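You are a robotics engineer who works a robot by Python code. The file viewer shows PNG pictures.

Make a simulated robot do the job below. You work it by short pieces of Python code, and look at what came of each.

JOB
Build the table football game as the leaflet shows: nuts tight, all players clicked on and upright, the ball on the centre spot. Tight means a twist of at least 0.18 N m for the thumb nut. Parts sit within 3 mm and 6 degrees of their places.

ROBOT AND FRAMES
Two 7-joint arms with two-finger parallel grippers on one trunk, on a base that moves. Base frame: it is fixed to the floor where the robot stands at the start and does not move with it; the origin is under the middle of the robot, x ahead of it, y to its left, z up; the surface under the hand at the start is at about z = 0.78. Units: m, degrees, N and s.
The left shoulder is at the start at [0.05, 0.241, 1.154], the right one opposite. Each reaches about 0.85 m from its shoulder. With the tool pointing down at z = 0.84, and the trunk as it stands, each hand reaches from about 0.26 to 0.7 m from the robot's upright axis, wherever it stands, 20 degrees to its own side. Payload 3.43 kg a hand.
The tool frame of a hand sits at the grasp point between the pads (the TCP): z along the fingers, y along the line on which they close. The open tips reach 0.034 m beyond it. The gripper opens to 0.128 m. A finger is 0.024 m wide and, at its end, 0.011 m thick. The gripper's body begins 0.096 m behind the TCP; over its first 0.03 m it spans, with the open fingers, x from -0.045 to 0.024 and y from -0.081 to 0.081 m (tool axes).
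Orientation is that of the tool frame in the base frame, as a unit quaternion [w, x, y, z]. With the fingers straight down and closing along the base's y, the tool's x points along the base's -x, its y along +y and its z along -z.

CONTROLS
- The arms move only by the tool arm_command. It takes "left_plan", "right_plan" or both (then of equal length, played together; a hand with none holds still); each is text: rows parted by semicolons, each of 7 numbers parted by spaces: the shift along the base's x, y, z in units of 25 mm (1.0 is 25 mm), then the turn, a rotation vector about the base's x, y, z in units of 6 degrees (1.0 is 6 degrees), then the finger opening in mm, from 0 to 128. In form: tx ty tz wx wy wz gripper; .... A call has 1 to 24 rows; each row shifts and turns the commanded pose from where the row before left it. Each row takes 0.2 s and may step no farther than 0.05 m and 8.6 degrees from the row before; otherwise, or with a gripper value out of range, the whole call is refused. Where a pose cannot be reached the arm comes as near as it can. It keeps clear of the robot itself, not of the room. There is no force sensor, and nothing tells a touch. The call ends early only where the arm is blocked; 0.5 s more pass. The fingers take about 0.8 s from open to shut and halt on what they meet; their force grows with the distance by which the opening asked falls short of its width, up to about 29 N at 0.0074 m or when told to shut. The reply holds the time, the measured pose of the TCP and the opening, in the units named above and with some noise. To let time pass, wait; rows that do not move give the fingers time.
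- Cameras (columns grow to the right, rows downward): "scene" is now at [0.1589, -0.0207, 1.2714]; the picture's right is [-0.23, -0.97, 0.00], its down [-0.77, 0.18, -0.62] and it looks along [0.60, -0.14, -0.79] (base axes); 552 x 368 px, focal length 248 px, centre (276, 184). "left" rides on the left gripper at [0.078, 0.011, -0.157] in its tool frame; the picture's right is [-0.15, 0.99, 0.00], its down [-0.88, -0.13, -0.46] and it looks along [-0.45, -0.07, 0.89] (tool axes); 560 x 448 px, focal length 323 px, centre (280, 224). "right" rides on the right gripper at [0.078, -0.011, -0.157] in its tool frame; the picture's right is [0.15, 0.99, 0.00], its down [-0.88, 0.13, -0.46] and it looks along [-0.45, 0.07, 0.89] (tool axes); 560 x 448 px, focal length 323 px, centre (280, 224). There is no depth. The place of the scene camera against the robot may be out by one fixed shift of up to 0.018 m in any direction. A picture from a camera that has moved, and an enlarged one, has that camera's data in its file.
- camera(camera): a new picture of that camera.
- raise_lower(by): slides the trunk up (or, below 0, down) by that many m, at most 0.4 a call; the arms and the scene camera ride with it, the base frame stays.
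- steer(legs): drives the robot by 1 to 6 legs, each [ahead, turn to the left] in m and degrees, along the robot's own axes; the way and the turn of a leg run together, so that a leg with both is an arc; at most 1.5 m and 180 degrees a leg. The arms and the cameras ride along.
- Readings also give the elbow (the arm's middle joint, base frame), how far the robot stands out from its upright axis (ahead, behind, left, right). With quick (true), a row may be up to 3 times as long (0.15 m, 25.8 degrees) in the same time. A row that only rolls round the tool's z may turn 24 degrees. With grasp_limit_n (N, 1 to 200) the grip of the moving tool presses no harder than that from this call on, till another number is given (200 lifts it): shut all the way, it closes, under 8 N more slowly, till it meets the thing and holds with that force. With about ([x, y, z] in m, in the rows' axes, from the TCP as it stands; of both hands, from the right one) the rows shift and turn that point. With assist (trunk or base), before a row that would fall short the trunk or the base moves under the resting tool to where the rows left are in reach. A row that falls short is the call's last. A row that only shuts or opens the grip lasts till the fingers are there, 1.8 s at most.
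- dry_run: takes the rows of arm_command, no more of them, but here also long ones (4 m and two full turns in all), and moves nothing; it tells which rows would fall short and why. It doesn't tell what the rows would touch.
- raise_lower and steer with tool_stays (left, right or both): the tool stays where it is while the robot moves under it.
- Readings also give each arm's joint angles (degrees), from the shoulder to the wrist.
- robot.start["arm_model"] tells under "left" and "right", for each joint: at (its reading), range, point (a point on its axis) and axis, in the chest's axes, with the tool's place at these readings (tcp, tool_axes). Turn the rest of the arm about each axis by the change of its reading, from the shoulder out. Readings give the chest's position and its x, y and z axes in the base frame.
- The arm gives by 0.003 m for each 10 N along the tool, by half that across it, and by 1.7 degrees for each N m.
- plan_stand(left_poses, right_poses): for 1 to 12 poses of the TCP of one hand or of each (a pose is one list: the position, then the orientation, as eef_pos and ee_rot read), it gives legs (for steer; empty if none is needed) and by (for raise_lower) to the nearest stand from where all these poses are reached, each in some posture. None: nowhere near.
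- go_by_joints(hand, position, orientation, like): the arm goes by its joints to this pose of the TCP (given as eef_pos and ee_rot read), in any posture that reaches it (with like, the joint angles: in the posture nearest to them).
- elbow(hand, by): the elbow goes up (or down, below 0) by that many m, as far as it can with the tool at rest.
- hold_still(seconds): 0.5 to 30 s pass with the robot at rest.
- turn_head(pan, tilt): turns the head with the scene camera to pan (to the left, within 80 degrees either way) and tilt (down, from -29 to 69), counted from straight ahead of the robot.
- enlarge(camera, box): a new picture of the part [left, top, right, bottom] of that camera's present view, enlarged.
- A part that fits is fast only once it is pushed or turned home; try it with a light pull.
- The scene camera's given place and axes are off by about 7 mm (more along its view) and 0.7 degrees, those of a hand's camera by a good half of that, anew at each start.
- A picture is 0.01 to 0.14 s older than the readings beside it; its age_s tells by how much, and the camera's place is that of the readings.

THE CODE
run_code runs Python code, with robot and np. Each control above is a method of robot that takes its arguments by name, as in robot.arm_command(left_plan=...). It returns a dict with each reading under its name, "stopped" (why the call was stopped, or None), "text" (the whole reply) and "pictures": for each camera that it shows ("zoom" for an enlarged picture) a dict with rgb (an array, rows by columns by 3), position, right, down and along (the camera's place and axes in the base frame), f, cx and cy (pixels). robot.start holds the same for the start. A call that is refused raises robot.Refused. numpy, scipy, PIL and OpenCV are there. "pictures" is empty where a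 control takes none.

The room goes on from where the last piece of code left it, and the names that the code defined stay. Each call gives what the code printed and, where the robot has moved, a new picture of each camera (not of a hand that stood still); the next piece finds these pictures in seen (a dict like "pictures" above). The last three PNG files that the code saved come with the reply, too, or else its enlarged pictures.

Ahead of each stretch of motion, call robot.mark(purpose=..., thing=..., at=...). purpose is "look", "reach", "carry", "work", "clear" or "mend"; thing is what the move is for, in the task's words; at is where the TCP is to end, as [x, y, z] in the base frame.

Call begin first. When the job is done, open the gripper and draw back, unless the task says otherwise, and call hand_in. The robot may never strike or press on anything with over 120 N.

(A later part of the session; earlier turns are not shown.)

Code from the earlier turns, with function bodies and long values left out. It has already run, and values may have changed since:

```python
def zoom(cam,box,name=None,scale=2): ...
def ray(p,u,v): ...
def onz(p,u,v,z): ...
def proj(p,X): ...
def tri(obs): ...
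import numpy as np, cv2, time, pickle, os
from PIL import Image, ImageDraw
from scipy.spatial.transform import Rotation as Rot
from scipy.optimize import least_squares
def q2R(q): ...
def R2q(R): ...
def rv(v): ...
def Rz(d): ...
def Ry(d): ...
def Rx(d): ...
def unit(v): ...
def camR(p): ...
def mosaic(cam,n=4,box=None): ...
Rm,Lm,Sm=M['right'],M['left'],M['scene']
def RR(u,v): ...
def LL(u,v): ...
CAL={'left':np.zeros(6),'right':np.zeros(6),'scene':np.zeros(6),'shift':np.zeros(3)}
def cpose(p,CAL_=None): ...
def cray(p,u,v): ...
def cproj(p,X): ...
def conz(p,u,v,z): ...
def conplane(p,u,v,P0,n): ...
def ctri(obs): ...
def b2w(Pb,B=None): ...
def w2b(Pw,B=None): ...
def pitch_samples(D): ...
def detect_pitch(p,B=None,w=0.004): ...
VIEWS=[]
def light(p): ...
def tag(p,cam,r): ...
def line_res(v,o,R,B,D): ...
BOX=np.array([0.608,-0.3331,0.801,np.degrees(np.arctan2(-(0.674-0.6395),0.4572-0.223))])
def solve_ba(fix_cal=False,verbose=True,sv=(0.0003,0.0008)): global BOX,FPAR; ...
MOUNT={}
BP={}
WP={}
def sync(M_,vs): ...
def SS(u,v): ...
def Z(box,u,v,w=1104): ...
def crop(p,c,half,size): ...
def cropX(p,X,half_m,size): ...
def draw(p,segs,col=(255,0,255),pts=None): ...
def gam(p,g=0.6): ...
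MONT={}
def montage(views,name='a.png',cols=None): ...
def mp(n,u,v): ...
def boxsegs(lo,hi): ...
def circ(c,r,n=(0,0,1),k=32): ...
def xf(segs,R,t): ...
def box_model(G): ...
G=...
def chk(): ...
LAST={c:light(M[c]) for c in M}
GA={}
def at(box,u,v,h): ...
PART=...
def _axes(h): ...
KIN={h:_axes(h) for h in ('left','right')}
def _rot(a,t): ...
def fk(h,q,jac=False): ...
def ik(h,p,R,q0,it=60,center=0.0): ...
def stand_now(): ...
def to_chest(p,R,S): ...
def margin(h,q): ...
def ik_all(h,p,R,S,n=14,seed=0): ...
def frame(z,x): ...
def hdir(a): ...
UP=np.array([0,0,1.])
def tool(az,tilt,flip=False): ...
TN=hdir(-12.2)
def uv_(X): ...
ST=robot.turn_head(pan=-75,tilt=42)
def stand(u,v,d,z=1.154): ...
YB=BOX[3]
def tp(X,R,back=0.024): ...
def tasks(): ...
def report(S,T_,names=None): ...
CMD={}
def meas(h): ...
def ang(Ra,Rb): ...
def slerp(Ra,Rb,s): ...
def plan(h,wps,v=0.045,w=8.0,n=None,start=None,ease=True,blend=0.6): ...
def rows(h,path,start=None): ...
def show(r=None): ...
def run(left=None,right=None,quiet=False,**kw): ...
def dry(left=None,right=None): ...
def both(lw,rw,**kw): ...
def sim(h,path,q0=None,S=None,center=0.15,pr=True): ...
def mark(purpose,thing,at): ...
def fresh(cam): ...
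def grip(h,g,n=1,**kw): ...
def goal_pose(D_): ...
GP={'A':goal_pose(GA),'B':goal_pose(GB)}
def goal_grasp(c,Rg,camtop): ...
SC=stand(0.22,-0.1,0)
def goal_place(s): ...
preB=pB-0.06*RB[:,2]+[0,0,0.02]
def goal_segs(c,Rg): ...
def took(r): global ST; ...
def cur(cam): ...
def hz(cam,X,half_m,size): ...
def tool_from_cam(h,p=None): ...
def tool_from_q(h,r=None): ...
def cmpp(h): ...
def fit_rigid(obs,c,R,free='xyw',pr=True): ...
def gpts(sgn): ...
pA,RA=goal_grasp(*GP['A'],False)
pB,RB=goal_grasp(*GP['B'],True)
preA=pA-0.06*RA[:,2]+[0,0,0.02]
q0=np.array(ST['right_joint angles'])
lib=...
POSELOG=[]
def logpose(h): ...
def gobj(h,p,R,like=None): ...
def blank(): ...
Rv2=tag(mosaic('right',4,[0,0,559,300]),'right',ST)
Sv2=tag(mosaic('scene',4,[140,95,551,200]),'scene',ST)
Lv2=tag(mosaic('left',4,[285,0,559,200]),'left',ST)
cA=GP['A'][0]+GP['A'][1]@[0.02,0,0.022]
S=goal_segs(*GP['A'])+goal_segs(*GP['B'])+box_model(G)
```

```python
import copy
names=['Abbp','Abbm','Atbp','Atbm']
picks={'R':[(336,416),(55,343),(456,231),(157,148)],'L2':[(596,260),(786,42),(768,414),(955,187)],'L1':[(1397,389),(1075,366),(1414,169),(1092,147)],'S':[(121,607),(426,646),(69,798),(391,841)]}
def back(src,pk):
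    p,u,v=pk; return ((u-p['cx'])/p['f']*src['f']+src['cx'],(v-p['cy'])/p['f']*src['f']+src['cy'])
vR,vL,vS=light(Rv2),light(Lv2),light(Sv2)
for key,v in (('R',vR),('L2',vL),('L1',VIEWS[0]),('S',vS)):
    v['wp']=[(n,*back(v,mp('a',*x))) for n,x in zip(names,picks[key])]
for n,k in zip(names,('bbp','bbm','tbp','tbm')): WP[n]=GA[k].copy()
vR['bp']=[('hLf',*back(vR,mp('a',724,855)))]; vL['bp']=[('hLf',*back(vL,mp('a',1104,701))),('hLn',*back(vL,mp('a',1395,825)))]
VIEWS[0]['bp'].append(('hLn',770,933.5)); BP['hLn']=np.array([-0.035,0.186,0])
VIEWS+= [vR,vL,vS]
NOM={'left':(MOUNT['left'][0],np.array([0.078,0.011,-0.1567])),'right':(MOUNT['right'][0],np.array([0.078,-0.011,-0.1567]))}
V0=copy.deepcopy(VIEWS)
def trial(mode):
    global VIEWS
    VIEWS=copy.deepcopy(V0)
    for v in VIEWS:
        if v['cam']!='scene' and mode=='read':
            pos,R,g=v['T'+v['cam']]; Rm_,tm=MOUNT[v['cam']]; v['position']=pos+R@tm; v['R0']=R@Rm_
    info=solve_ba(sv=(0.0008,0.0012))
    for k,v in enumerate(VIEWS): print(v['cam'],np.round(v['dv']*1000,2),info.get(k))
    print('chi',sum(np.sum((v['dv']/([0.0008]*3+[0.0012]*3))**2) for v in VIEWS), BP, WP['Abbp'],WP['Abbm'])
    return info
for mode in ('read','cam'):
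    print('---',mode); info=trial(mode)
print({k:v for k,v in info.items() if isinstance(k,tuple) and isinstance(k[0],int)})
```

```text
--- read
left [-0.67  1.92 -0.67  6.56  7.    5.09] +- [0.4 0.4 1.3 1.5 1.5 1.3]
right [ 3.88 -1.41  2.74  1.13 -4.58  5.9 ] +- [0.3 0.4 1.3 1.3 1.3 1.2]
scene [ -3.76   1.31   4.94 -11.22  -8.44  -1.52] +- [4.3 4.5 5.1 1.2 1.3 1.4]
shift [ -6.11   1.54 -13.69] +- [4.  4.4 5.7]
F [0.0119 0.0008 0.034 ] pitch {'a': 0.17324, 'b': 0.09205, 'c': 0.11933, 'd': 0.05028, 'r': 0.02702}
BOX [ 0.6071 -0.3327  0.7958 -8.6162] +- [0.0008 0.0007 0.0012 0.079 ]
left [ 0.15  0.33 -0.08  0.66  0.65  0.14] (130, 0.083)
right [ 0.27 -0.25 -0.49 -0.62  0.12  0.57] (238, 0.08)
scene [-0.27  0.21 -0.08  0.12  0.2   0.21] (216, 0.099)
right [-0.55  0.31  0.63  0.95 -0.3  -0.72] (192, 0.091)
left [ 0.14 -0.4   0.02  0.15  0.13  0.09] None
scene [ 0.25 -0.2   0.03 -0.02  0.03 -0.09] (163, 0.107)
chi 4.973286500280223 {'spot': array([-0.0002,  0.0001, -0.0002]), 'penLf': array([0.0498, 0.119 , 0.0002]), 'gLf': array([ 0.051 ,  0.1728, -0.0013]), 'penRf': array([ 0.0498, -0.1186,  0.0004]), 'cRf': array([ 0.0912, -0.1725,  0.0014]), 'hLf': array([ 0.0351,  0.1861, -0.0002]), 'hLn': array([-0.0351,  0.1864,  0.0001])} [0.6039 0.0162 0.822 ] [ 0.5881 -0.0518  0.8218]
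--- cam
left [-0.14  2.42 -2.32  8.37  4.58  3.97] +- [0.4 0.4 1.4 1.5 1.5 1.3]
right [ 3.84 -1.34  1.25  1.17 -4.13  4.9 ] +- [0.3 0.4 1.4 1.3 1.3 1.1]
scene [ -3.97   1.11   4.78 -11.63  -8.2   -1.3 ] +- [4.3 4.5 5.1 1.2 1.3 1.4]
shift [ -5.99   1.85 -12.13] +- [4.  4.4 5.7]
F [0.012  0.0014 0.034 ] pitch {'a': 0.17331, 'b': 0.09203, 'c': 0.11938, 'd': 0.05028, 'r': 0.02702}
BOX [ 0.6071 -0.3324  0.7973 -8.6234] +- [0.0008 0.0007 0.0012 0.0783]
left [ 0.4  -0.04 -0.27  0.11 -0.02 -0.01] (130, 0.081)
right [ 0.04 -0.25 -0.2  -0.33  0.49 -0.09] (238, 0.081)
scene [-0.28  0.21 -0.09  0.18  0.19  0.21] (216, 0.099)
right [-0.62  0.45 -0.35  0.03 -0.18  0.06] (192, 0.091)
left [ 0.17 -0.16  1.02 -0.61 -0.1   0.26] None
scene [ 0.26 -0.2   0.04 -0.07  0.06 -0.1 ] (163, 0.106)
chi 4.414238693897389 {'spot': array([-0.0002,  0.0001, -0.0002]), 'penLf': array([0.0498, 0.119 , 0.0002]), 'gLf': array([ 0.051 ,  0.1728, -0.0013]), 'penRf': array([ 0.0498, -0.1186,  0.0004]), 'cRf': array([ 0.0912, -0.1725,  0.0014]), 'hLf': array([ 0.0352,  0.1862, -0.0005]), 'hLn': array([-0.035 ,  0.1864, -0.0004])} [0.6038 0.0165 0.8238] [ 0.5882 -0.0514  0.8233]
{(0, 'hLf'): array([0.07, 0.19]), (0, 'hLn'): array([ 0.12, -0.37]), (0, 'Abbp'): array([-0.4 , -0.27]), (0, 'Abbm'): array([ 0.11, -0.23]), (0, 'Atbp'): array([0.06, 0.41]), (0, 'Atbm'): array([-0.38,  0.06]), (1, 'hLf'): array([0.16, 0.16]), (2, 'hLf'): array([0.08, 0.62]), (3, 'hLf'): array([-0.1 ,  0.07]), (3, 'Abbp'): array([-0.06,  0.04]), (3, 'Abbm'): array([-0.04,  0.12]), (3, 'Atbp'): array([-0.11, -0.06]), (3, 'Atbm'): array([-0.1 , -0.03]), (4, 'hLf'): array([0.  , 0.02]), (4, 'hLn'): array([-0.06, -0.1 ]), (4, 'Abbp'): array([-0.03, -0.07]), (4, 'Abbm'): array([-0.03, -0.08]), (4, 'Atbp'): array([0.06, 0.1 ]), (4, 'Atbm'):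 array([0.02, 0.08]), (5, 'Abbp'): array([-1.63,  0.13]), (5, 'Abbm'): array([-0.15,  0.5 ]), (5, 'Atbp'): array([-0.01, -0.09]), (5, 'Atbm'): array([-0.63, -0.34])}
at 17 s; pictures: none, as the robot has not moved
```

```python
lib=r'''
def avgpose(p):
    if p['cam']=='scene' or 'raw' in p: return p
    pos,R,g=p['T'+p['cam']]; Rm_,tm=MOUNT[p['cam']]; p['raw']=(np.array(p['position']),camR(p))
    p['position']=(p['raw'][0]+pos+R@tm)/2; p['R0']=slerp(p['raw'][1],R@Rm_,0.5); return p
def tag(p,cam,r):
    p['cam']=cam; p['chestR']=np.array(r['chest axes'],float).T
    for h in ('left','right'): p['T'+h]=(np.array(r[h+'_eef_pos']),q2R(r[h+'_ee_rot']),r[h+'_grip_width'])
    p['t']=r['t']; return avgpose(p)
def tool_of(p):
    """tool pose that goes with the (corrected) camera pose of a hand view"""
    h=p['cam']; o,R=cpose(p); Rm_,tm=MOUNT[h]; c=CAL[h]; Rt=R@(Rm_@rv(c[3:])).T
    return o-Rt@(tm+Rm_@c[:3]),Rt
def finger_segs(pos,R,g):
    S=[]
    for s in (1,-1): S+=boxsegs([-0.012,s*g/2,-0.002],[0.012,s*(g/2+0.011),0.034])
    return xf(S,R,pos)
def logpose(h):
    p=cur(h); POSELOG.append((h,dict(p),np.array(ST[h+'_joint angles']),tuple(CMD[h]),stand_now()))
    pos,R=tool_of(p); print(h,'tool-cmd',np.round((pos-CMD[h][0])*1000,1),np.round(np.degrees(Rot.from_matrix(R@CMD[h][1].T).as_rotvec()),2),'cam-read',np.round((p['raw'][0]-p['position'])*2000,1))
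'''
open('lib10.py','w').write(lib); exec(lib)
for v in VIEWS: avgpose(v)
info=solve_ba(sv=(0.0006,0.001)); LAST.clear()
D_={'bbp':WP['Abbp'],'bbm':WP['Abbm'],'tbp':WP['Atbp'],'tbm':WP['Atbm']}; print(D_)
GP['A']=goal_pose(D_); pA,RA=goal_grasp(*GP['A'],False); preA=pA-0.05*RA[:,2]+[0,0,0.01]
run(right=plan('right',[(preA,RA,100)]))
logpose('right')
S=goal_segs(*GP['A'])+goal_segs(*GP['B'])
montage([draw(hz('right',cA,0.07,560),S+finger_segs(pA,RA,0.1)),draw(hz('scene',cA+[0.02,0.02,0],0.1,560),S+finger_segs(pA,RA,0.1))],'a.png')
```

```text
left [-0.44  2.2  -1.66  7.64  5.95  4.46] +- [0.3 0.4 1.2 1.4 1.3 1.2]
right [ 3.89 -1.37  1.82  1.19 -4.45  5.41] +- [0.3 0.4 1.2 1.2 1.2 1. ]
scene [ -4.35   0.86   5.48 -11.45  -8.37  -1.44] +- [4.  4.3 5.  1.1 1.2 1.2]
shift [ -6.8    1.19 -12.49] +- [3.5 4.1 5.7]
F [0.0119 0.0012 0.034 ] pitch {'a': 0.17331, 'b': 0.09206, 'c': 0.11937, 'd': 0.05029, 'r': 0.02702}
BOX [ 0.6071 -0.3326  0.7966 -8.6174] +- [0.0007 0.0006 0.001  0.0712]
{'bbp': array([0.6038, 0.0164, 0.8229]), 'bbm': array([ 0.5881, -0.0516,  0.8226]), 'tbp': array([0.5588, 0.027 , 0.8108]), 'tbm': array([ 0.5429, -0.0404,  0.8117])}
l p=[0.653  0.141  0.8878] err=[-1.   1.6 -1.2] rot=[-0.17  0.09 -0.22] g=105.0 q=[97, 35, -122, 72, -38, 28, -50] elb=[0.31 0.41 1.17]
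r p=[0.5192 0.0004 0.8711] err=[-0.4  0.2 -0.8] rot=[ 0.01 -0.23 -0.15] g=104.9 q=[95, 1, -117, 98, -131, 83, -58] elb=[ 0.36 -0.23  1.17]
t 18.8 stand [-0.0003  0.0008  0.      1.1527] stopped None
right tool-cmd [0.2 1.  0.4] [ 0.07 -0.16 -0.19] cam-read [1.5 1.7 2.8]
at 19 s; pictures: scene, right, a.png
```

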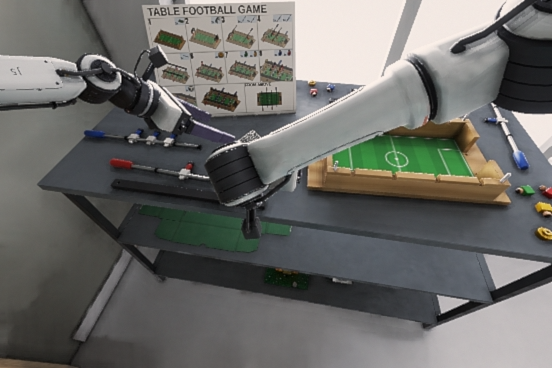

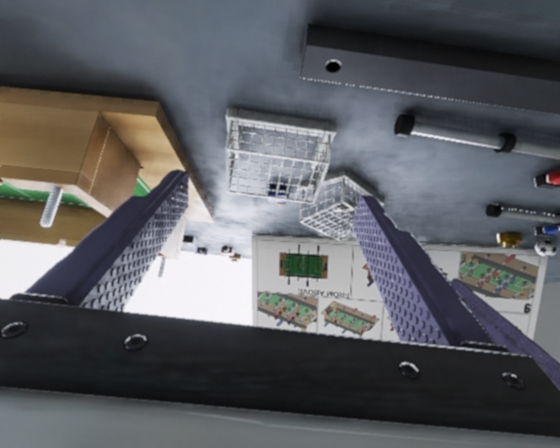

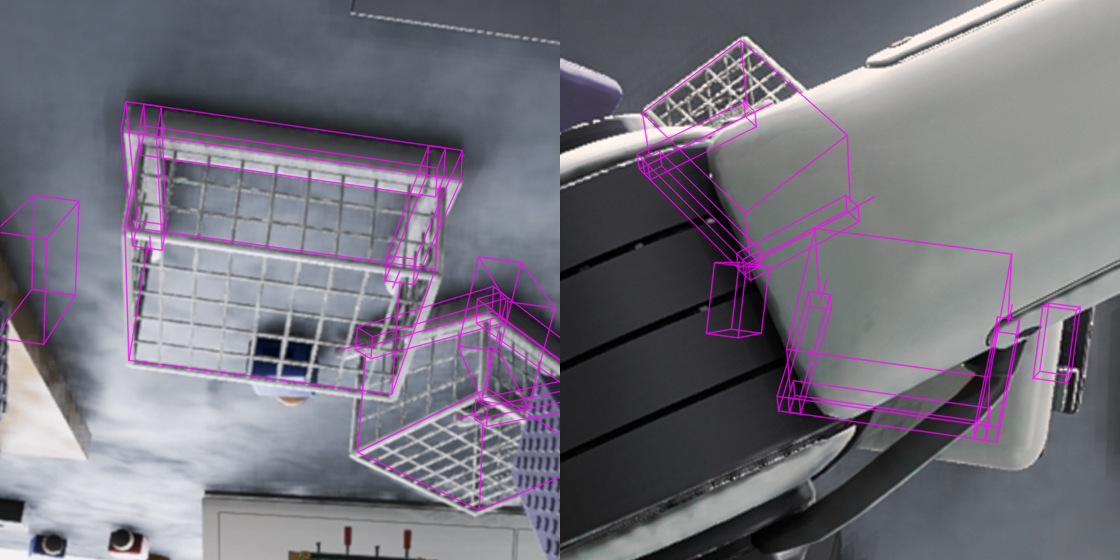

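```python
pA2=pA+[0,0,0.0005]
run(right=plan('right',[(pA2,RA,94)],v=0.02),quiet=True)
logpose('right'); vA0=hz('right',cA,0.06,560)
grip('right',0,grasp_limit_n=20)
logpose('right'); vA1=hz('right',cA,0.06,560)
montage([draw(vA0,S),draw(vA1,S)],'a.png')
```

```text
right tool-cmd [ 0.6 -0.5 -0.1] [-0.04 -0.15 -0.23] cam-read [ 0.6 -0.9  0.6]
l p=[0.653  0.141  0.8878] err=[-1.   1.6 -1.2] rot=[-0.13  0.07 -0.31] g=105.0 q=[97, 35, -122, 72, -38, 28, -50] elb=[0.31 0.41 1.17]
r p=[ 0.5545 -0.0077  0.8268] err=[ 0.4  0.1 -0.2] rot=[-0.1  -0.22 -0.19] g=71.6 q=[90, 1, -120, 89, -134, 76, -61] elb=[ 0.36 -0.23  1.14]
t 21.6 stand [-0.0003  0.0008  0.      1.1527] stopped None
right tool-cmd [ 0.6 -0.4 -0.1] [-0.03 -0.16 -0.22] cam-read [ 0.5 -1.   0.6]
at 22 s; pictures: scene, right, a.png
```

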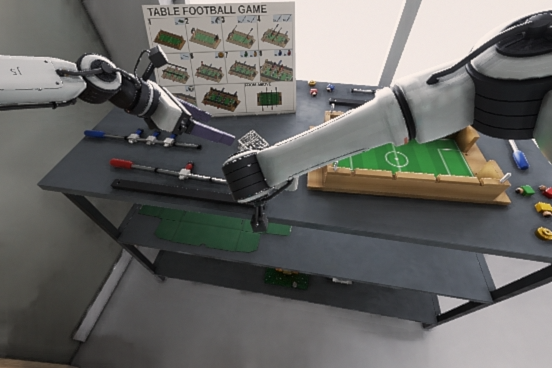

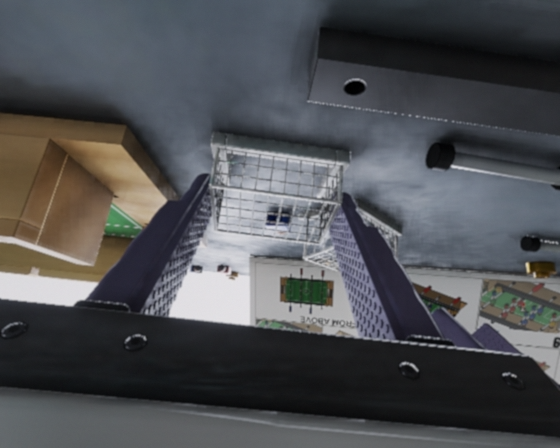

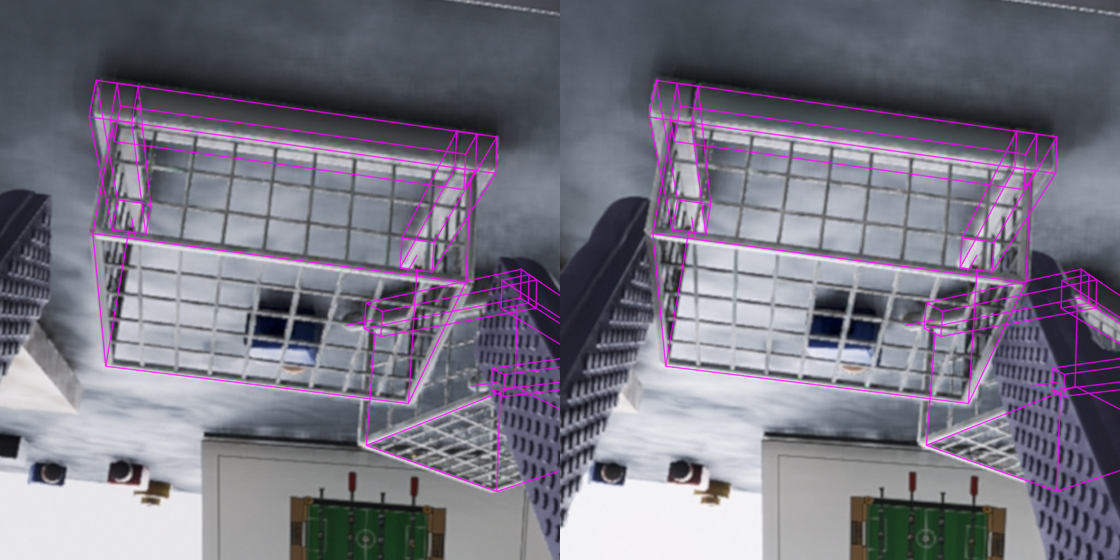

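```python
INH={}
def set_inh(h,c,Ro,view=None):
    pos,R=tool_of(view or cur(h)); INH[h]=(R.T@(c-pos),R.T@Ro)
def tool_for(h,c,Ro):
    t,Rr=INH[h]; R=Ro@Rr.T; return c-R@t,R
def obj_of(h,view=None):
    pos,R=tool_of(view or cur(h)); return pos+R@INH[h][0],R@INH[h][1]
def ride(p,R,Sfrom,Sto):
    Rr=Rz(Sto[2]-Sfrom[2]); return Rr@(np.asarray(p)-[*Sfrom[:2],0])+[*Sto[:2],0],Rr@R
set_inh('right',*GP['A'])
c,Rg=goal_place(-1); pp,Rp=tool_for('right',c+[0,0,0.125],Rg); pc,Rc=ride(pp,Rp,SC,stand_now()); print(pc)
pr=plan('right',[(CMD['right'][0]+[-0.02,-0.005,0.09],None),(CMD['right'][0]+[-0.05,-0.08,0.15],slerp(RA,Rc,0.25)),(pc,Rc)])
pl=[tuple(CMD['left'])]*3+plan('left',[(pB-0.035*RB[:,2]+[0,0,0.005],RB,94)],v=0.02)
sim('right',pr); dry(left=pl,right=pr)
mark('carry','goal',pc)
run(left=pl,right=pr)
logpose('left')
S=goal_segs(*GP['B']); cB=GP['B'][0]+GP['B'][1]@[0.02,0,0.022]
montage([draw(hz('left',cB,0.06,560),S),draw(hz('scene',cB,0.08,560),S+finger_segs(pB,RB,0.094))],'a.png')
```

```text
[ 0.4573 -0.3235  0.9634]
sim right n=17 end=[81, 71, -81, 82, -48, 85, -85] margin=26@0 err=0.1 jump=6 elbz=1.14
DRY every row is in reach
l p=[0.6408 0.0793 0.8553] err=[-0.8  0.3 -1. ] rot=[-0.06  0.23 -0.18] g=94.6 q=[96, 28, -126, 73, -40, 20, -44] elb=[0.33 0.37 1.17]
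r p=[ 0.4563 -0.3223  0.9632] err=[-1.   1.2 -0.2] rot=[ 0.1  -0.01  0.19] g=71.6 q=[88, 71, -92, 82, -45, 83, -87] elb=[ 0.17 -0.53  1.15]
t 25.5 stand [-0.0003 -0.0001  0.      1.1524] stopped None
left tool-cmd [-0.9  0.4 -0.8] [-0.06  0.19 -0.23] cam-read [-0.3  0.3  0.3]
at 25 s; pictures: scene, right, left, a.png
```

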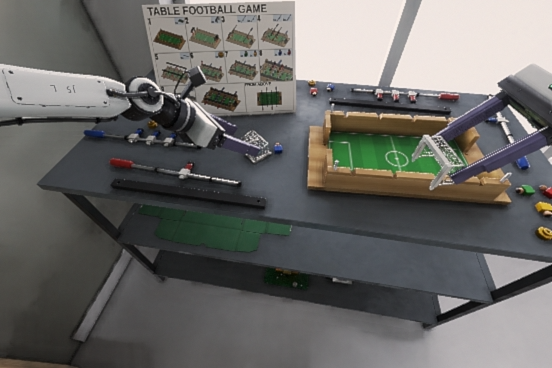

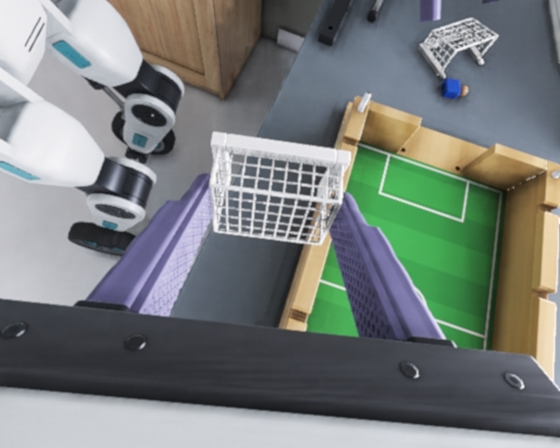

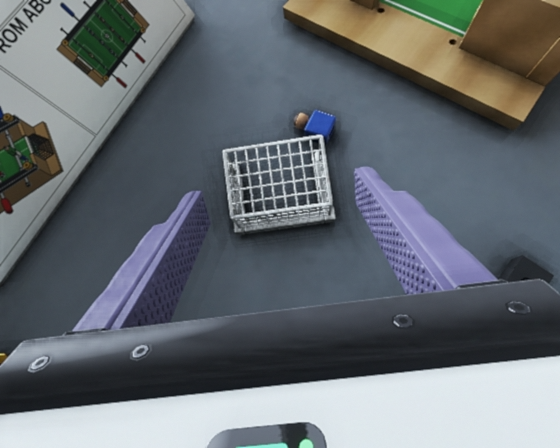

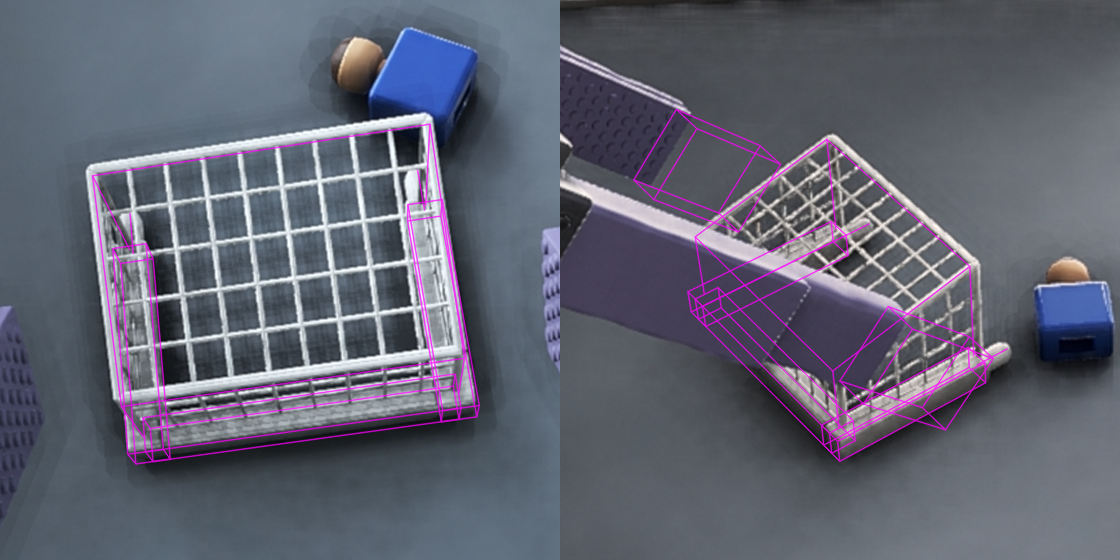

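```python
MA=MONT['a']
EP=0
def addview(cam,box=None,n=4,w=0.004,solve=True,verbose=False):
    if box is None:
        p=cur(cam); s=p['f']/(247.6 if cam=='scene' else 322.6); o,R=cpose(p)
        Pw=b2w([[x,y,0] for x in np.linspace(-0.092,0.092,5) for y in np.linspace(-0.173,0.173,9)]); Pw=Pw[((Pw-o)@R)[:,2]>0.05]; uv=cproj(p,Pw)/s
        box=[uv[:,0].min(),uv[:,1].min(),uv[:,0].max(),min(uv[:,1].max(),330)]
    m=tag(mosaic(cam,n,box),cam,ST); m['lines']=detect_pitch(m,w=w); m['ep']=EP; v=light(m); VIEWS.append(v)
    if solve:
        info=solve_ba(sv=(0.0006,0.001),verbose=verbose); m['dv']=v['dv']; cur(cam)['dv']=v['dv']
        print(cam,'view',info.get(len(VIEWS)-1),'dv',np.round(v['dv']*1000,2),'BOX',BOX)
    return m
Rv3=addview('right',verbose=True)
obs=[(m,mp(MA,*x)) for m,x in zip(gpts(1),[(91,168),(428,117),(118,400),(463,353)])]+[(m,mp(MA,*x)) for m,x in zip(gpts(1),[(831,137),(977,264)])]
fit_rigid(obs,*GP['B'],'xyzw'); GP['B']=fit_rigid(obs,*GP['B'],'xyw')
pB,RB=goal_grasp(*GP['B'],True)
mark('reach','goal',pB)
run(left=plan('left',[(pB+[0.0005,0,0.001],RB,94)],v=0.02),quiet=True)
grip('left',0,grasp_limit_n=20); logpose('left')
S=goal_segs(*GP['B'])
montage([draw(hz('left',cB,0.06,560),S),draw(hz('scene',cB,0.06,560),S)],'a.png')
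```

```text
left [-0.42  2.45 -2.47  8.14  5.94  4.14] +- [0.3 0.4 1.1 1.3 1.3 1.1]
right [ 3.72 -1.09  0.97  1.77 -3.47  4.84] +- [0.2 0.3 1.  1.  0.9 1. ]
scene [ -4.37   0.78   5.37 -11.88  -8.66  -1.88] +- [4.  4.2 4.9 1.  1.2 1.1]
shift [ -7.1    1.16 -11.79] +- [3.5 4.1 5.6]
F [0.012  0.0014 0.0339] pitch {'a': 0.17322, 'b': 0.09196, 'c': 0.11935, 'd': 0.05024, 'r': 0.02701}
BOX [ 0.6065 -0.3322  0.7975 -8.5781] +- [0.0005 0.0005 0.0008 0.0606]
right view (120, 0.06) dv [ 0.28 -0.37 -0.05 -0.   -1.02  0.08] BOX [ 0.6065 -0.3322  0.7975 -8.5781]
fit {'x': 0.93, 'y': -1.11, 'z': 0.34, 'w': -0.04} res [0.27 0.19 0.51 0.48 0.24 0.68]
fit {'x': 1.1, 'y': -1.18, 'w': 0.01} res [0.33 0.29 0.52 0.57 0.33 0.57]
l p=[0.6572 0.0586 0.8265] err=[-0.3  1.  -1. ] rot=[-0.14  0.22 -0.37] g=71.8 q=[89, 22, -122, 64, -39, 21, -46] elb=[0.34 0.34 1.14]
r p=[ 0.456  -0.3226  0.9633] err=[-1.3  0.9 -0.1] rot=[0.06 0.02 0.11] g=71.6 q=[88, 71, -92, 82, -45, 83, -87] elb=[ 0.17 -0.53  1.15]
t 28.9 stand [-0.0002 -0.0001  0.      1.1524] stopped None
left tool-cmd [-0.4  0.8 -1.1] [-0.1   0.17 -0.35] cam-read [-0.6 -0.6 -0.1]
at 29 s; pictures: scene, left, a.png
```

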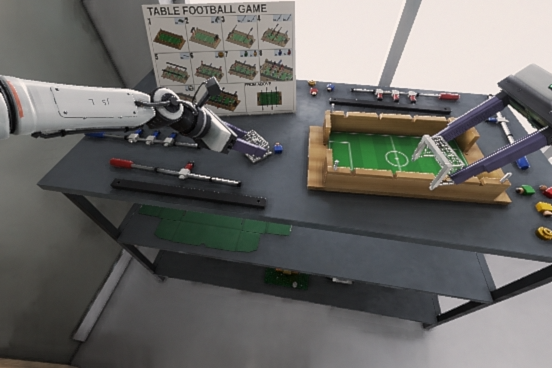

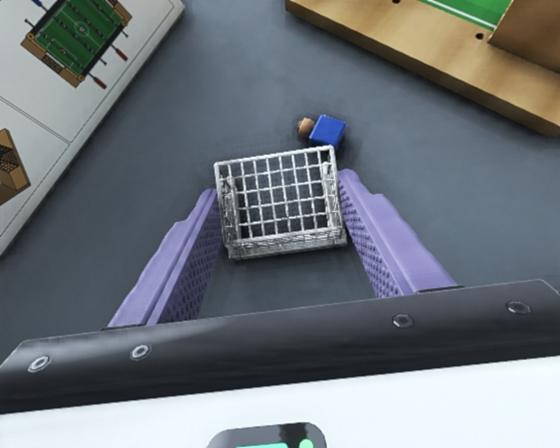

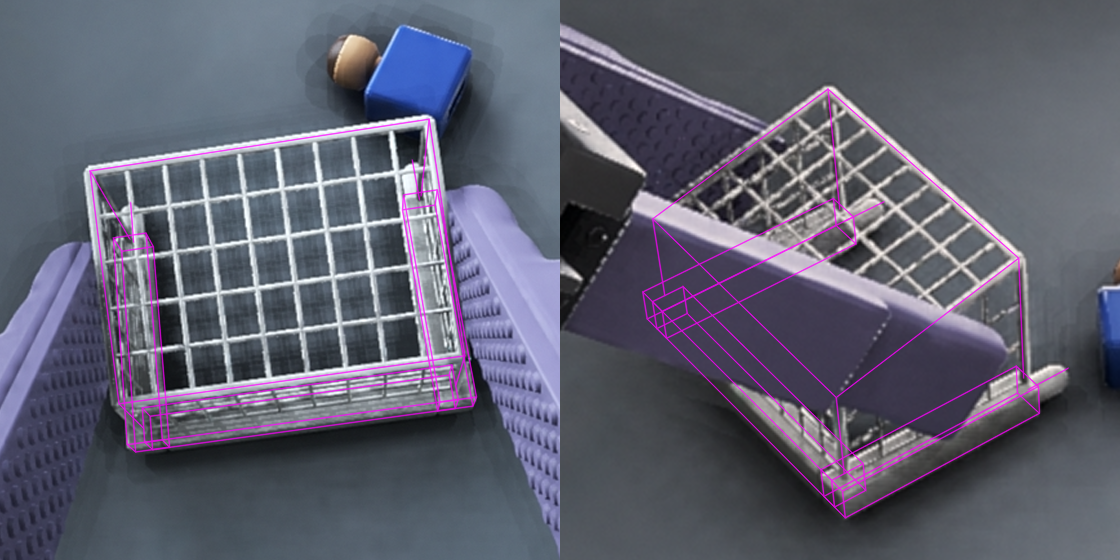

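```python
set_inh('left',*GP['B'])
def seq_test(SC):
    c,Rg=goal_place(1); pp,Rp=tool_for('left',c,Rg); pc,Rc=ride(pp+[0,0,0.125],Rp,SC,stand_now())
    pl=plan('left',[(CMD['left'][0]+[-0.02,0.015,0.08],None),(pc,Rc)]); q=sim('left',pl); print(pc)
    pa=plan('left',[(pp,Rp)],start=(pp+[0,0,0.125],Rp,0)); q0=sim('left',pa,q,SC)
    for name,hip,az,Y,azp in (('rk',PART['rkHip'],-15,0.135,YB+90),('b3',PART['b3Hip'],-13,0.045,YB-90)):
        for tilt,flip in ((45,False),(45,True),(55,True),(62,True)):
            R=tool(az,tilt,flip); p=tp(hip,R,0.039); R2=tool(azp,90-tilt,not flip); p2=tp(b2w([0,Y,0.05]),R2,0.039)
            print(name,tilt,flip)
            pb=plan('left',[(pp+[0,0.03,0.1],Rp),(p-0.06*R[:,2]+[0,0,0.04],R),(p,R)],start=pa[-1]); q=sim('left',pb,q0,SC)
            pd=plan('left',[(p+[0.03,0,0.14],R),(p2+[0,0,0.1],R2),(p2,R2)],start=pb[-1]); q=sim('left',pd,q,SC)
for S_ in (stand(0.22,-0.1,0),stand(0.21,-0.15,-5)):
    print('=====',S_); seq_test(S_)
```

```text
===== [  0.1939  -0.1442 -12.2      1.154 ]
sim left n=23 end=[80, 64, -82, 113, -64, 56, 133] margin=28@0 err=0.1 jump=12 elbz=1.12
[0.428  0.1303 0.9656]
sim left n=4 end=[65, 60, -86, 106, -69, 45, 122] margin=32@0 err=0.1 jump=5 elbz=1.08
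rk 45 False
sim left n=16 end=[64, 119, -120, 134, -26, -16, 99] margin=2@8 err=14.0 jump=15 elbz=1.09
sim left n=21 end=[-64, 145, 64, 127, 90, -78, -1] margin=2@2 err=336.7 jump=55 elbz=1.23
rk 45 True
sim left n=21 end=[96, 135, -135, 134, -135, 22, 15] margin=2@11 err=45.7 jump=20 elbz=1.09
sim left n=21 end=[89, -21, -114, 52, -88, 113, -16] margin=2@2 err=38.6 jump=19 elbz=1.13
rk 55 True
sim left n=22 end=[102, 143, -143, 130, -120, 9, -10] margin=2@10 err=62.0 jump=25 elbz=1.09
sim left n=21 end=[96, -15, -116, 63, -80, 103, -13] margin=2@3 err=60.0 jump=26 elbz=1.11
rk 62 True
sim left n=22 end=[24, 103, -107, 126, -81, -55, -28] margin=2@9 err=70.4 jump=50 elbz=1.09
sim left n=21 end=[-64, 145, 62, 127, 89, -69, -170] margin=2@3 err=266.6 jump=83 elbz=1.23
b3 45 False
sim left n=17 end=[46, 104, -91, 101, -6, 4, 95] margin=22@7 err=0.1 jump=8 elbz=1.09
sim left n=22 end=[-64, 145, 42, 116, 149, -11, 117] margin=2@6 err=102.6 jump=68 elbz=1.22
b3 45 True
sim left n=21 end=[65, 105, -105, 101, -54, 7, -40] margin=20@12 err=0.1 jump=21 elbz=1.09
sim left n=22 end=[-64, 145, 42, 116, -31, 11, 117] margin=2@17 err=76.9 jump=20 elbz=1.19
b3 55 True
sim left n=22 end=[20, 103, -79, 99, -97, -25, 10] margin=15@12 err=0.1 jump=19 elbz=1.09
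sim left n=22 end=[72, 31, -83, 103, -95, 58, 161] margin=8@19 err=0.1 jump=24 elbz=1.07
b3 62 True
sim left n=22 end=[34, 100, -96, 97, -97, -34, 7] margin=11@12 err=0.2 jump=15 elbz=1.09
sim left n=22 end=[-64, 145, 51, 117, 110, -26, -21] margin=2@16 err=110.5 jump=34 elbz=1.20
===== [  0.1736  -0.191  -17.2      1.154 ]
sim left n=24 end=[74, 77, -76, 112, -58, 61, 124] margin=28@0 err=0.1 jump=11 elbz=1.12
[0.4206 0.2178 0.9656]
sim left n=4 end=[58, 72, -80, 106, -61, 48, 111] margin=32@0 err=0.0 jump=5 elbz=1.10
rk 45 False
sim left n=16 end=[72, 130, -123, 125, -9, -2, 80] margin=3@12 err=0.1 jump=9 elbz=1.11
sim left n=21 end=[-64, 145, 59, 118, 95, -84, -7] margin=2@5 err=255.2 jump=72 elbz=1.23
rk 45 True
sim left n=21 end=[69, 128, -122, 126, -47, -4, -61] margin=2@13 err=0.8 jump=44 elbz=1.11
sim left n=21 end=[-64, 145, 59, 125, 91, -83, -170] margin=2@5 err=268.8 jump=115 elbz=1.23
rk 55 True
sim left n=22 end=[21, 112, -105, 121, -84, -48, -14] margin=2@11 err=17.4 jump=18 elbz=1.11
sim left n=21 end=[-64, 145, 59, 116, -83, 79, -8] margin=2@5 err=207.1 jump=34 elbz=1.26
rk 62 True
sim left n=22 end=[13, 106, -104, 117, -85, -63, -13] margin=2@10 err=27.0 jump=37 elbz=1.11
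sim left n=21 end=[-64, 145, 58, 116, -82, 76, -9] margin=2@5 err=173.7 jump=29 elbz=1.24
b3 45 False
sim left n=17 end=[54, 107, -101, 89, 9, 15, 81] margin=24@12 err=0.0 jump=7 elbz=1.11
sim left n=22 end=[-64, 144, 36, 111, 162, -14, 103] margin=2@7 err=104.3 jump=57 elbz=1.21
b3 45 True
sim left n=21 end=[83, 111, -119, 89, -36, 18, -63] margin=23@17 err=0.1 jump=18 elbz=1.11
sim left n=22 end=[-64, 145, 33, 110, 1, 15, 84] margin=2@21 err=6.1 jump=17 elbz=1.18
b3 55 True
sim left n=22 end=[110, 121, -135, 87, -36, 21, -76] margin=12@21 err=0.1 jump=21 elbz=1.09
sim left n=22 end=[-64, 145, 41, 111, -50, 21, 138] margin=2@18 err=13.2 jump=41 elbz=1.11
b3 62 True
sim left n=22 end=[123, 130, -139, 85, -39, 26, -83] margin=8@21 err=0.1 jump=24 elbz=1.04
sim left n=22 end=[-64, 145, 46, 112, 116, -29, -27] margin=2@19 err=28.0 jump=50 elbz=1.06
at 29 s; pictures: none, as the robot has not moved
```

```python
lib=r'''
L1=np.hypot(0.31,0.02); L2=np.hypot(0.30,0.02); A1=np.arctan2(0.02,0.31); A2=np.arctan2(0.02,0.30)
PSI=np.radians(np.arange(-180,180,4.))
def aik(h,p,R,S):
    """all swivels x 2 shoulder x 2 wrist branches -> q[psi,branch,7], elbow[psi,3] (room); None when out of reach"""
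    pc,Rc=to_chest(p,R,S); sg=1 if h=='left' else -1; sh=np.array([0.05,sg*0.2411,0]); W=pc-0.236*Rc[:,2]-sh; d=np.linalg.norm(W)
    if d>L1+L2-1e-4 or d<0.12: return None
    q4=np.pi-np.arccos((L1**2+L2**2-d*d)/(2*L1*L2))+A1+A2
    E0=np.array([0.02,0,-0.31]); R4=_rot(np.array([0,-1.,0]),q4); W0=E0+R4@np.array([-0.02,0,-0.30])
    def fr(w,e):
        w=w/np.linalg.norm(w); e=e-w*(e@w); e=e/np.linalg.norm(e); return np.stack([w,e,np.cross(w,e)],1)
    F0=fr(W0,E0); w=W/d; a=unit(-UP-w*(-UP@w)); b=np.cross(w,a)*sg
    e=np.cos(PSI)[:,None]*a+np.sin(PSI)[:,None]*b
    F=np.stack([np.broadcast_to(w,e.shape),e,np.cross(w,e)],2); R3=F@F0.T
    eu=Rot.from_matrix(R3).as_euler('YXZ'); out=np.zeros((len(PSI),4,7))
    Rw=np.transpose(R3@R4,(0,2,1))@Rc@np.diag([-1.,1,-1]); ew=Rot.from_matrix(Rw).as_euler('ZYZ')
    for i,s3 in enumerate((eu,np.c_[eu[:,0]+np.pi,np.pi-eu[:,1],eu[:,2]+np.pi])):
        for j,w3 in enumerate((np.c_[ew[:,0]+np.pi,-ew[:,1],ew[:,2]+np.pi],ew)):
            out[:,2*i+j]=np.c_[-s3[:,0],sg*s3[:,1],sg*s3[:,2],np.full(len(PSI),q4),sg*w3[:,0],-w3[:,1],sg*w3[:,2]]
    out=np.degrees(out); out=(out+180)%360-180
    return out,(R3@E0+sh)@Rz(S[2]).T+[S[0],S[1],S[3]]
def marg(h,Q):
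    lo,hi=KIN[h][3].T; m=np.minimum(Q-lo,hi-Q); m[...,3]=np.minimum(hi[3]-Q[...,3]+8,Q[...,3]-lo[3]); return m.min(-1)
def dp(h,path,S=None,q0=None,step=24,pr=True,zmin=0.93):
    """best (max-min joint margin) way along a path"""
    S=stand_now() if S is None else S; val=None; hist=[]
    for i,x in enumerate(path):
        r=aik(h,x[0],x[1],S)
        if r is None:
            if pr: print('  dp: out of reach at',i,'of',len(path))
            return None
        Q,E=r; m=marg(h,Q); m[E[:,2]<zmin]=-99; Q=Q.reshape(-1,7); m=m.ravel(); ok=np.where(m>0)[0]; Q=Q[ok]; m=m[ok]
        if val is None:
            v=m.copy(); cost=np.zeros(len(m)); par=None
            if q0 is not None: D=np.abs(Q-q0).max(1); v[D>step]=-99; cost=np.sum((Q-q0)**2,1)
        else:
            dd=Q[:,None]-Qp[None]; D=np.abs(dd).max(2); sc=np.where(D<=step,np.minimum(np.minimum(val[None],m[:,None]),25),-99); c2=cost[None]+np.sum(dd**2,2)
            par=np.argmax(sc-c2*1e-4,1) if len(Q) else None
            if len(Q): v=sc[np.arange(len(Q)),par]; cost=c2[np.arange(len(Q)),par]
        if not len(Q) or v.max()<=0:
            if pr: print('  dp: no way at',i,'of',len(path))
            return None
        val=v; Qp=Q; hist.append((Q,par))
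    k=int(np.argmax(np.minimum(val,25)-cost*1e-4)); best=val[k]; qs=[]
    for Q,par in hist[::-1]:
        qs.append(Q[k]); k=par[k] if par is not None else k
    qs=np.array(qs[::-1])
    if pr: print(f'  dp margin {best:.0f}:',np.round(qs[0]).astype(int).tolist(),'->',np.round(qs[-1]).astype(int).tolist())
    return qs
def qnow(h): return np.array(ST[h+'_joint angles'])
def best_q(h,p,R,S=None,zmin=0.93):
    r=aik(h,p,R,stand_now() if S is None else S)
    if r is None: return 'out of reach'
    Q,E=r; m=marg(h,Q); m[E[:,2]<zmin]=-99; o=[]
    for b in range(4):
        i=np.argmax(m[:,b])
        if m[i,b]>0: o.append((np.round(Q[i,b]).astype(int).tolist(),int(m[i,b]),round(float(E[i,2]),2)))
    return o
'''
open('lib11.py','w').write(lib); exec(lib)
import warnings; warnings.filterwarnings('ignore')
for h in ('left','right'):
    Q,E=aik(h,*meas(h),stand_now()); Q=Q.reshape(-1,7); k=np.argmin(np.abs(Q-qnow(h)).max(1)); print(h,Q[k],qnow(h))
# how does the controller pick its elbow?
st=(np.array(robot.start['left_eef_pos']),q2R(robot.start['left_ee_rot']),128)
pa=plan('left',[(preB,RB,105)],start=st)
for c_ in (0,0.02,0.15): sim('left',pa,robot.start['left_joint angles'],center=c_)
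print([97,35,-123,72,-38,28,-50])
for c_ in (0,0.02,0.15): sim('right',pr,[90,1,-120,89,-134,76,-61],center=c_)
print(qnow('right'))
```

```text
left [  87.9041   22.9104 -119.9514   63.9244  -42.6839   21.5486  -44.5778] [  89.1   22.3 -122.2   64.2  -39.3   20.8  -46.2]
right [ 87.9165  70.9597 -91.2296  82.213  -45.3167  82.504  -86.768 ] [ 88.2  70.8 -91.5  81.9 -45.2  82.6 -86.9]
sim left n=18 end=[97, 35, -122, 72, -38, 28, -50] margin=25@17 err=0.2 jump=4 elbz=1.18
sim left n=18 end=[88, 38, -106, 72, -58, 34, -39] margin=25@0 err=0.0 jump=6 elbz=1.14
sim left n=18 end=[74, 39, -81, 72, -79, 45, -33] margin=23@0 err=0.0 jump=6 elbz=1.08
[97, 35, -123, 72, -38, 28, -50]
sim right n=17 end=[87, 71, -91, 82, -46, 83, -87] margin=25@0 err=0.0 jump=6 elbz=1.15
sim right n=17 end=[86, 71, -89, 82, -46, 83, -86] margin=25@0 err=0.0 jump=6 elbz=1.14
sim right n=17 end=[81, 71, -81, 82, -48, 84, -85] margin=26@0 err=0.1 jump=6 elbz=1.14
[ 88.2  70.8 -91.5  81.9 -45.2  82.6 -86.9]
at 29 s; pictures: none, as the robot has not moved
```

```python
sim.__defaults__=(None,None,0.0,True)
def summary(S,T_):
    for n,(h,p,R) in T_.items():
        b=best_q(h,p,R,S)
        if isinstance(b,str): print(f'{n:11s}',b); continue
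        print(f'{n:11s}',max([x[1] for x in b],default=0),[x[0] for x in b if x[0][1]<=92 or len(b)<3][:2])
T_=tasks()
for k in ('gApick_l','gApick_r','gBpick_l','gLplace_l','gRplace_r','studNL_l','yelplace_r','farplace_r'): T_.pop(k)
def add(n,h,X,az,tilt,flip=False): R=tool(az,tilt,flip); T_[n+'_'+h[0]]=(h,tp(X,R),R)
add('nut1t','left',PART['nut1'],50,25); add('bkhip','right',PART['bkHip'],-19,20); add('plL','left',b2w([0.05,-0.045,0.07]),YB-90,45,True)
for S_ in (stand(0.215,-0.2,0),stand(0.2,-0.16,-8)):
    print('=====',S_); summary(S_,T_)
```

```text
===== [  0.1679  -0.2409 -12.2      1.154 ]
rkpick_l    33 [[145, 58, 122, 115, 102, 55, 3], [-42, 23, 55, 115, 75, -60, -40]]
rkplace_l   17 [[110, -11, -138, 79, -64, 88, 164], [105, -6, -130, 79, 106, -96, -13]]
b3pick_l    51 [[-5, 42, 49, 74, -115, 73, 130], [-14, 48, 43, 74, 76, -64, -46]]
b3place_l   45 [[43, 42, -48, 106, -92, 68, -41], [87, 49, -106, 106, 117, -37, 130]]
bkpick_r    50 [[88, 48, -108, 81, -100, 60, -135], [80, 49, -96, 81, 75, -65, 43]]
rail1_l     34 [[104, 3, 121, 117, 91, 56, 63], [104, 3, 121, 117, -89, -56, -117]]
rail1pl_l   35 [[95, 13, -101, 110, -89, 79, -80], [95, 13, -101, 110, 91, -79, 100]]
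nut1_l      out of reach
nut4_r      12 [[13, 61, -30, 140, -119, 102, -135], [13, 61, -30, 140, 61, -102, 45]]
studFL_l    35 [[101, 30, -111, 79, -77, 77, -122], [101, 30, -111, 79, 103, -77, 58]]
studFR_r    36 [[90, 26, -93, 71, -89, 87, -148], [99, 24, -110, 71, 104, -78, 31]]
studNR_r    25 [[90, 50, -94, 126, -92, 87, -115], [90, 50, -94, 126, 88, -87, 65]]
yellow_r    6 [[-44, 28, 13, 145, -159, 55, -168], [-43, 25, 14, 145, 23, -57, 8]]
blue3_r     7 [[-48, 2, 37, 145, -133, 61, 153], [-48, 2, 37, 145, 47, -61, -27]]
red2_r      14 [[91, 28, -132, 60, -59, 100, 8], [94, -15, 140, 60, -154, -87, 145]]
red3_r      23 [[88, 57, -120, 95, -62, 91, 41], [88, 57, -120, 95, 118, -91, -139]]
nut1t_l     56 [[76, 72, -95, 59, -106, 57, -122], [70, 72, -85, 59, 71, -59, 58]]
bkhip_r     53 [[89, 35, -115, 59, -89, 51, -145], [78, 37, -90, 59, 74, -61, 34]]
plL_l       54 [[77, 32, -91, 90, -72, 45, -41], [87, 31, -105, 90, 120, -37, 133]]
===== [  0.1617  -0.1987 -20.2      1.154 ]
rkpick_l    30 [[140, 58, 116, 122, 109, 66, -1], [-46, 12, 61, 122, 74, -60, -40]]
rkplace_l   16 [[110, -8, -140, 78, -62, 90, 167], [105, -2, -131, 78, 109, -97, -10]]
b3pick_l    44 [[-21, 37, 59, 85, -112, 70, 136], [-21, 37, 59, 85, 68, -70, -44]]
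b3place_l   42 [[32, 40, -35, 110, -101, 72, -36], [92, 53, -113, 110, 114, -30, 138]]
bkpick_r    50 [[88, 34, -111, 63, -89, 57, -150], [81, 35, -96, 63, 81, -63, 29]]
rail1_l     27 [[102, 6, 119, 125, 98, 59, 58], [102, 6, 119, 125, -82, -59, -122]]
rail1pl_l   37 [[98, 14, -105, 108, -86, 75, -76], [98, 14, -105, 108, 94, -75, 104]]
nut1_l      out of reach
nut4_r      22 [[46, 65, -62, 129, -111, 91, -141], [46, 65, -62, 129, 69, -91, 39]]
studFL_l    35 [[99, 37, -108, 83, -81, 79, -116], [99, 37, -108, 83, 99, -79, 64]]
studFR_r    34 [[89, 13, -92, 52, -89, 88, -161], [98, 11, -112, 52, 109, -79, 17]]
studNR_r    35 [[104, 42, -109, 117, -85, 77, -128], [104, 42, -109, 117, 95, -77, 52]]
yellow_r    15 [[-31, 49, 3, 136, -152, 52, -158], [-29, 38, 7, 136, 30, -58, 10]]
blue3_r     14 [[87, -12, 134, 137, 150, 103, 29], [-41, 24, 29, 137, 47, -58, -14]]
red2_r      11 [[84, -12, 133, 31, 28, 101, -32], [84, -12, 133, 31, -152, -101, 148]]
red3_r      20 [[92, 43, -127, 80, -56, 94, 29], [92, 43, -127, 80, 124, -94, -151]]
nut1t_l     55 [[56, 85, -75, 72, -111, 59, -113], [56, 85, -75, 72, 69, -59, 67]]
bkhip_r     24 [[81, -10, 101, 26, 90, 58, 160], [66, 1, 5, 26, -2, -72, -5]]
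plL_l       59 [[73, 37, -85, 92, -81, 45, -33], [94, 34, -114, 92, 124, -29, 136]]
at 29 s; pictures: none, as the robot has not moved
```

```python
def roll_out(legs,S0_):
    x,y,hd=S0_[:3]; out=[]
    for a,t in legs:
        for k in range(20):
            hd+=t/40; x+=a/20*np.cos(np.radians(hd)); y+=a/20*np.sin(np.radians(hd)); hd+=t/40; out.append((x,y,hd))
    return np.array(out)
def knee_u(tr): return max(((np.array([x,y,0])+Rz(hd)@[cx,s*cy,0])@TN) for x,y,hd in tr for s in (1,-1) for cx,cy in ((0.195,0.195),(-0.28,0.22),(0,0.27)))
SC=stand(0.205,-0.18,-4)
f=lambda x:(roll_out([(0.02,x[0]),(x[1],0),(0.10,x[2])],stand_now())[-1]-SC[:3])*[1,1,0.01]
x=least_squares(f,[-62,0.15,46]).x; legs=[[0.02,round(x[0],1)],[round(x[1],3),0],[0.10,round(x[2],1)]]; print(legs,knee_u(roll_out(legs,stand_now())))
c,Rg=goal_place(1); pp,Rp=tool_for('left',c+[0,0,0.125],Rg); pc,Rc=ride(pp,Rp,SC,stand_now()); print(pc)
pl=plan('left',[(CMD['left'][0]+[-0.02,0.015,0.08],None),(pc,Rc)]); sim('left',pl); dry(left=pl)
mark('carry','goal',pp)
run(left=pl)
def drive(legs):
    S_a=stand_now(); r=robot.steer(legs=[[float(a),float(b)] for a,b in legs]); took(r); S_b=stand_now()
    for h in CMD: p,R=ride(CMD[h][0],CMD[h][1],S_a,S_b); CMD[h]=[p,R,CMD[h][2]]
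    show(); print(ST['robot x, y, heading'],ST['stands out'],'u,v',uv_(np.array([*S_b[:2],0])))
    if r['stopped']: print(r['text'])
drive(legs)
```

```text
[[0.02, np.float64(-63.8)], [np.float64(0.163), 0], [0.1, np.float64(47.6)]] 0.4220739752706234
[0.4272 0.2407 0.9656]
sim left n=23 end=[133, 71, -145, 108, -36, 52, 105] margin=2@8 err=0.2 jump=8 elbz=1.16
DRY every row is in reach
l p=[0.4279 0.2412 0.9659] err=[0.7 0.5 0.3] rot=[-0.15 -0.32 -0.09] g=71.9 q=[114, 76, -122, 108, -45, 56, 111] elb=[0.14 0.54 1.19]
r p=[ 0.456  -0.3225  0.9632] err=[-1.3  1.  -0.2] rot=[0.06 0.02 0.11] g=71.6 q=[88, 71, -92, 82, -45, 82, -87] elb=[ 0.17 -0.52  1.15]
t 34.0 stand [-0.0003  0.0002  0.      1.157 ] stopped None
l p=[ 0.6231 -0.219   0.9651] err=[ 0.1  0.8 -0.5] rot=[-0.02 -0.23  0.22] g=71.9 q=[114, 76, -122, 108, -46, 56, 111] elb=[0.53 0.18 1.19]
r p=[ 0.3577 -0.7191  0.9637] err=[-1.1  0.1  0.3] rot=[ 0.01 -0.06  0.17] g=71.6 q=[88, 71, -92, 82, -45, 82, -87] elb=[ 0.01 -0.75  1.15]
t 44.0 stand [  0.1327  -0.2063 -30.9431   1.1569] stopped stopped in leg 3: the robot was blocked (the scanner: something stands in the base's way); the commanded pose is now the measured one
[0.1336, -0.2052, -31.1] [0.53, 0.28, 0.603, 0.583] u,v [ 0.173 -0.174  0.   ]
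t: 44.0
left_eef_pos: [0.6231, -0.219, 0.9651]
left_ee_rot: [0.215, 0.771, 0.509, -0.316]
left_grip_width: 0.0719
left_joint angles: [113.9, 76.0, -122.1, 108.1, -45.7, 55.8, 111.4]
left_elbow: [0.527, 0.1835, 1.1857]
right_eef_pos: [0.3577, -0.7191, 0.9637]
right_ee_rot: [-0.2, 0.789, 0.481, 0.325]
right_grip_width: 0.0716
right_joint angles: [87.5, 70.8, -91.5, 81.9, -45.3, 82.1, -87.4]
right_elbow: [0.0063, -0.7476, 1.15]
trunk travel left (down, up): [-0.328, 0.073]
robot x, y, heading: [0.1336, -0.2052, -31.1]
stands out: [0.53, 0.28, 0.603, 0.583]
chest position: [0.1327, -0.2063, 1.1569]
chest axes: [[0.8577, -0.5142, 0.0], [0.5142, 0.8577, 0.0], [0.0, 0.0, 1.0]]
head pan, tilt: [-2.9, 50.0]
stopped in leg 3: the robot was blocked (the scanner: something stands in the base's way); the commanded pose is now the measured one
at 44 s; pictures: scene, right, left
```

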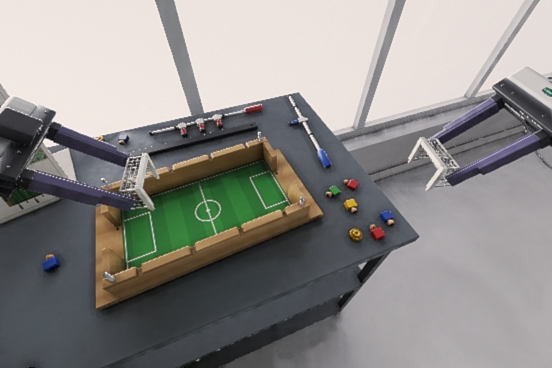

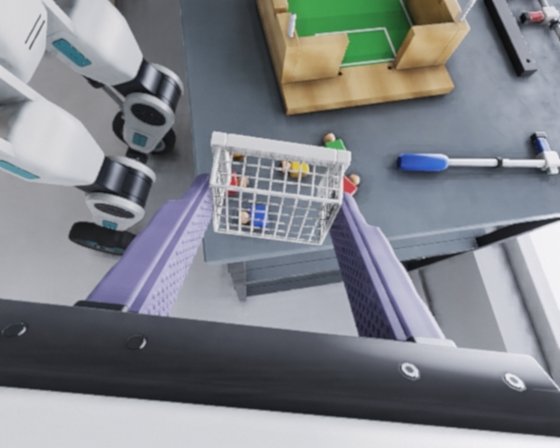

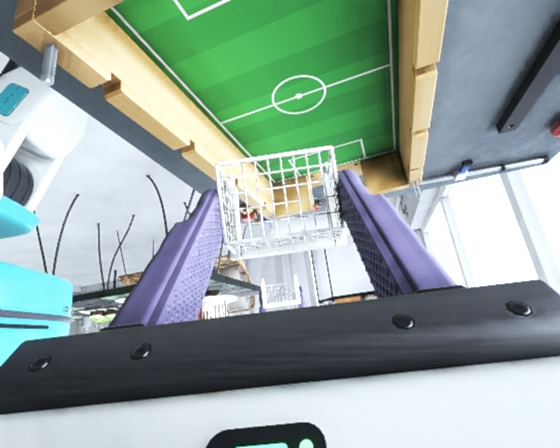

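```python
for h in CMD: CMD[h]=[*meas(h),CMD[h][2]]
drive([[0,8],[0.025,7]])
```

```text
l p=[ 0.6208 -0.1519  0.9646] err=[ 0.7 -1.  -0.5] rot=[-0.18 -0.06 -0.01] g=71.9 q=[114, 76, -122, 108, -46, 56, 111] elb=[0.47 0.23 1.18]
r p=[ 0.4269 -0.6809  0.9632] err=[ 0.3  2.  -0.5] rot=[ 0.13  0.02 -0.06] g=71.6 q=[88, 71, -92, 82, -45, 82, -87] elb=[ 0.08 -0.76  1.15]
t 46.6 stand [  0.1327  -0.2063 -22.9729   1.1569] stopped stopped in leg 2: the robot was blocked (the scanner: something stands in the base's way); the commanded pose is now the measured one
[0.1309, -0.2029, -23.2] [0.53, 0.28, 0.603, 0.583] u,v [ 0.173 -0.174  0.   ]
t: 46.6
left_eef_pos: [0.6208, -0.1519, 0.9646]
left_ee_rot: [0.238, 0.734, 0.561, -0.301]
left_grip_width: 0.0719
left_joint angles: [113.8, 76.0, -122.1, 108.1, -45.7, 55.8, 111.4]
left_elbow: [0.471, 0.2322, 1.185]
right_eef_pos: [0.4269, -0.6809, 0.9632]
right_ee_rot: [-0.223, 0.754, 0.534, 0.311]
right_grip_width: 0.0716
right_joint angles: [87.5, 70.8, -91.5, 81.9, -45.3, 82.1, -87.4]
right_elbow: [0.0849, -0.7607, 1.1484]
trunk travel left (down, up): [-0.328, 0.073]
robot x, y, heading: [0.1309, -0.2029, -23.2]
stands out: [0.53, 0.28, 0.603, 0.583]
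chest position: [0.1327, -0.2063, 1.1569]
chest axes: [[0.9207, -0.3903, 0.0], [0.3903, 0.9207, 0.0], [0.0, 0.0, 1.0]]
head pan, tilt: [-2.9, 50.0]
stopped in leg 2: the robot was blocked (the scanner: something stands in the base's way); the commanded pose is now the measured one
at 47 s; pictures: scene, right, left
```

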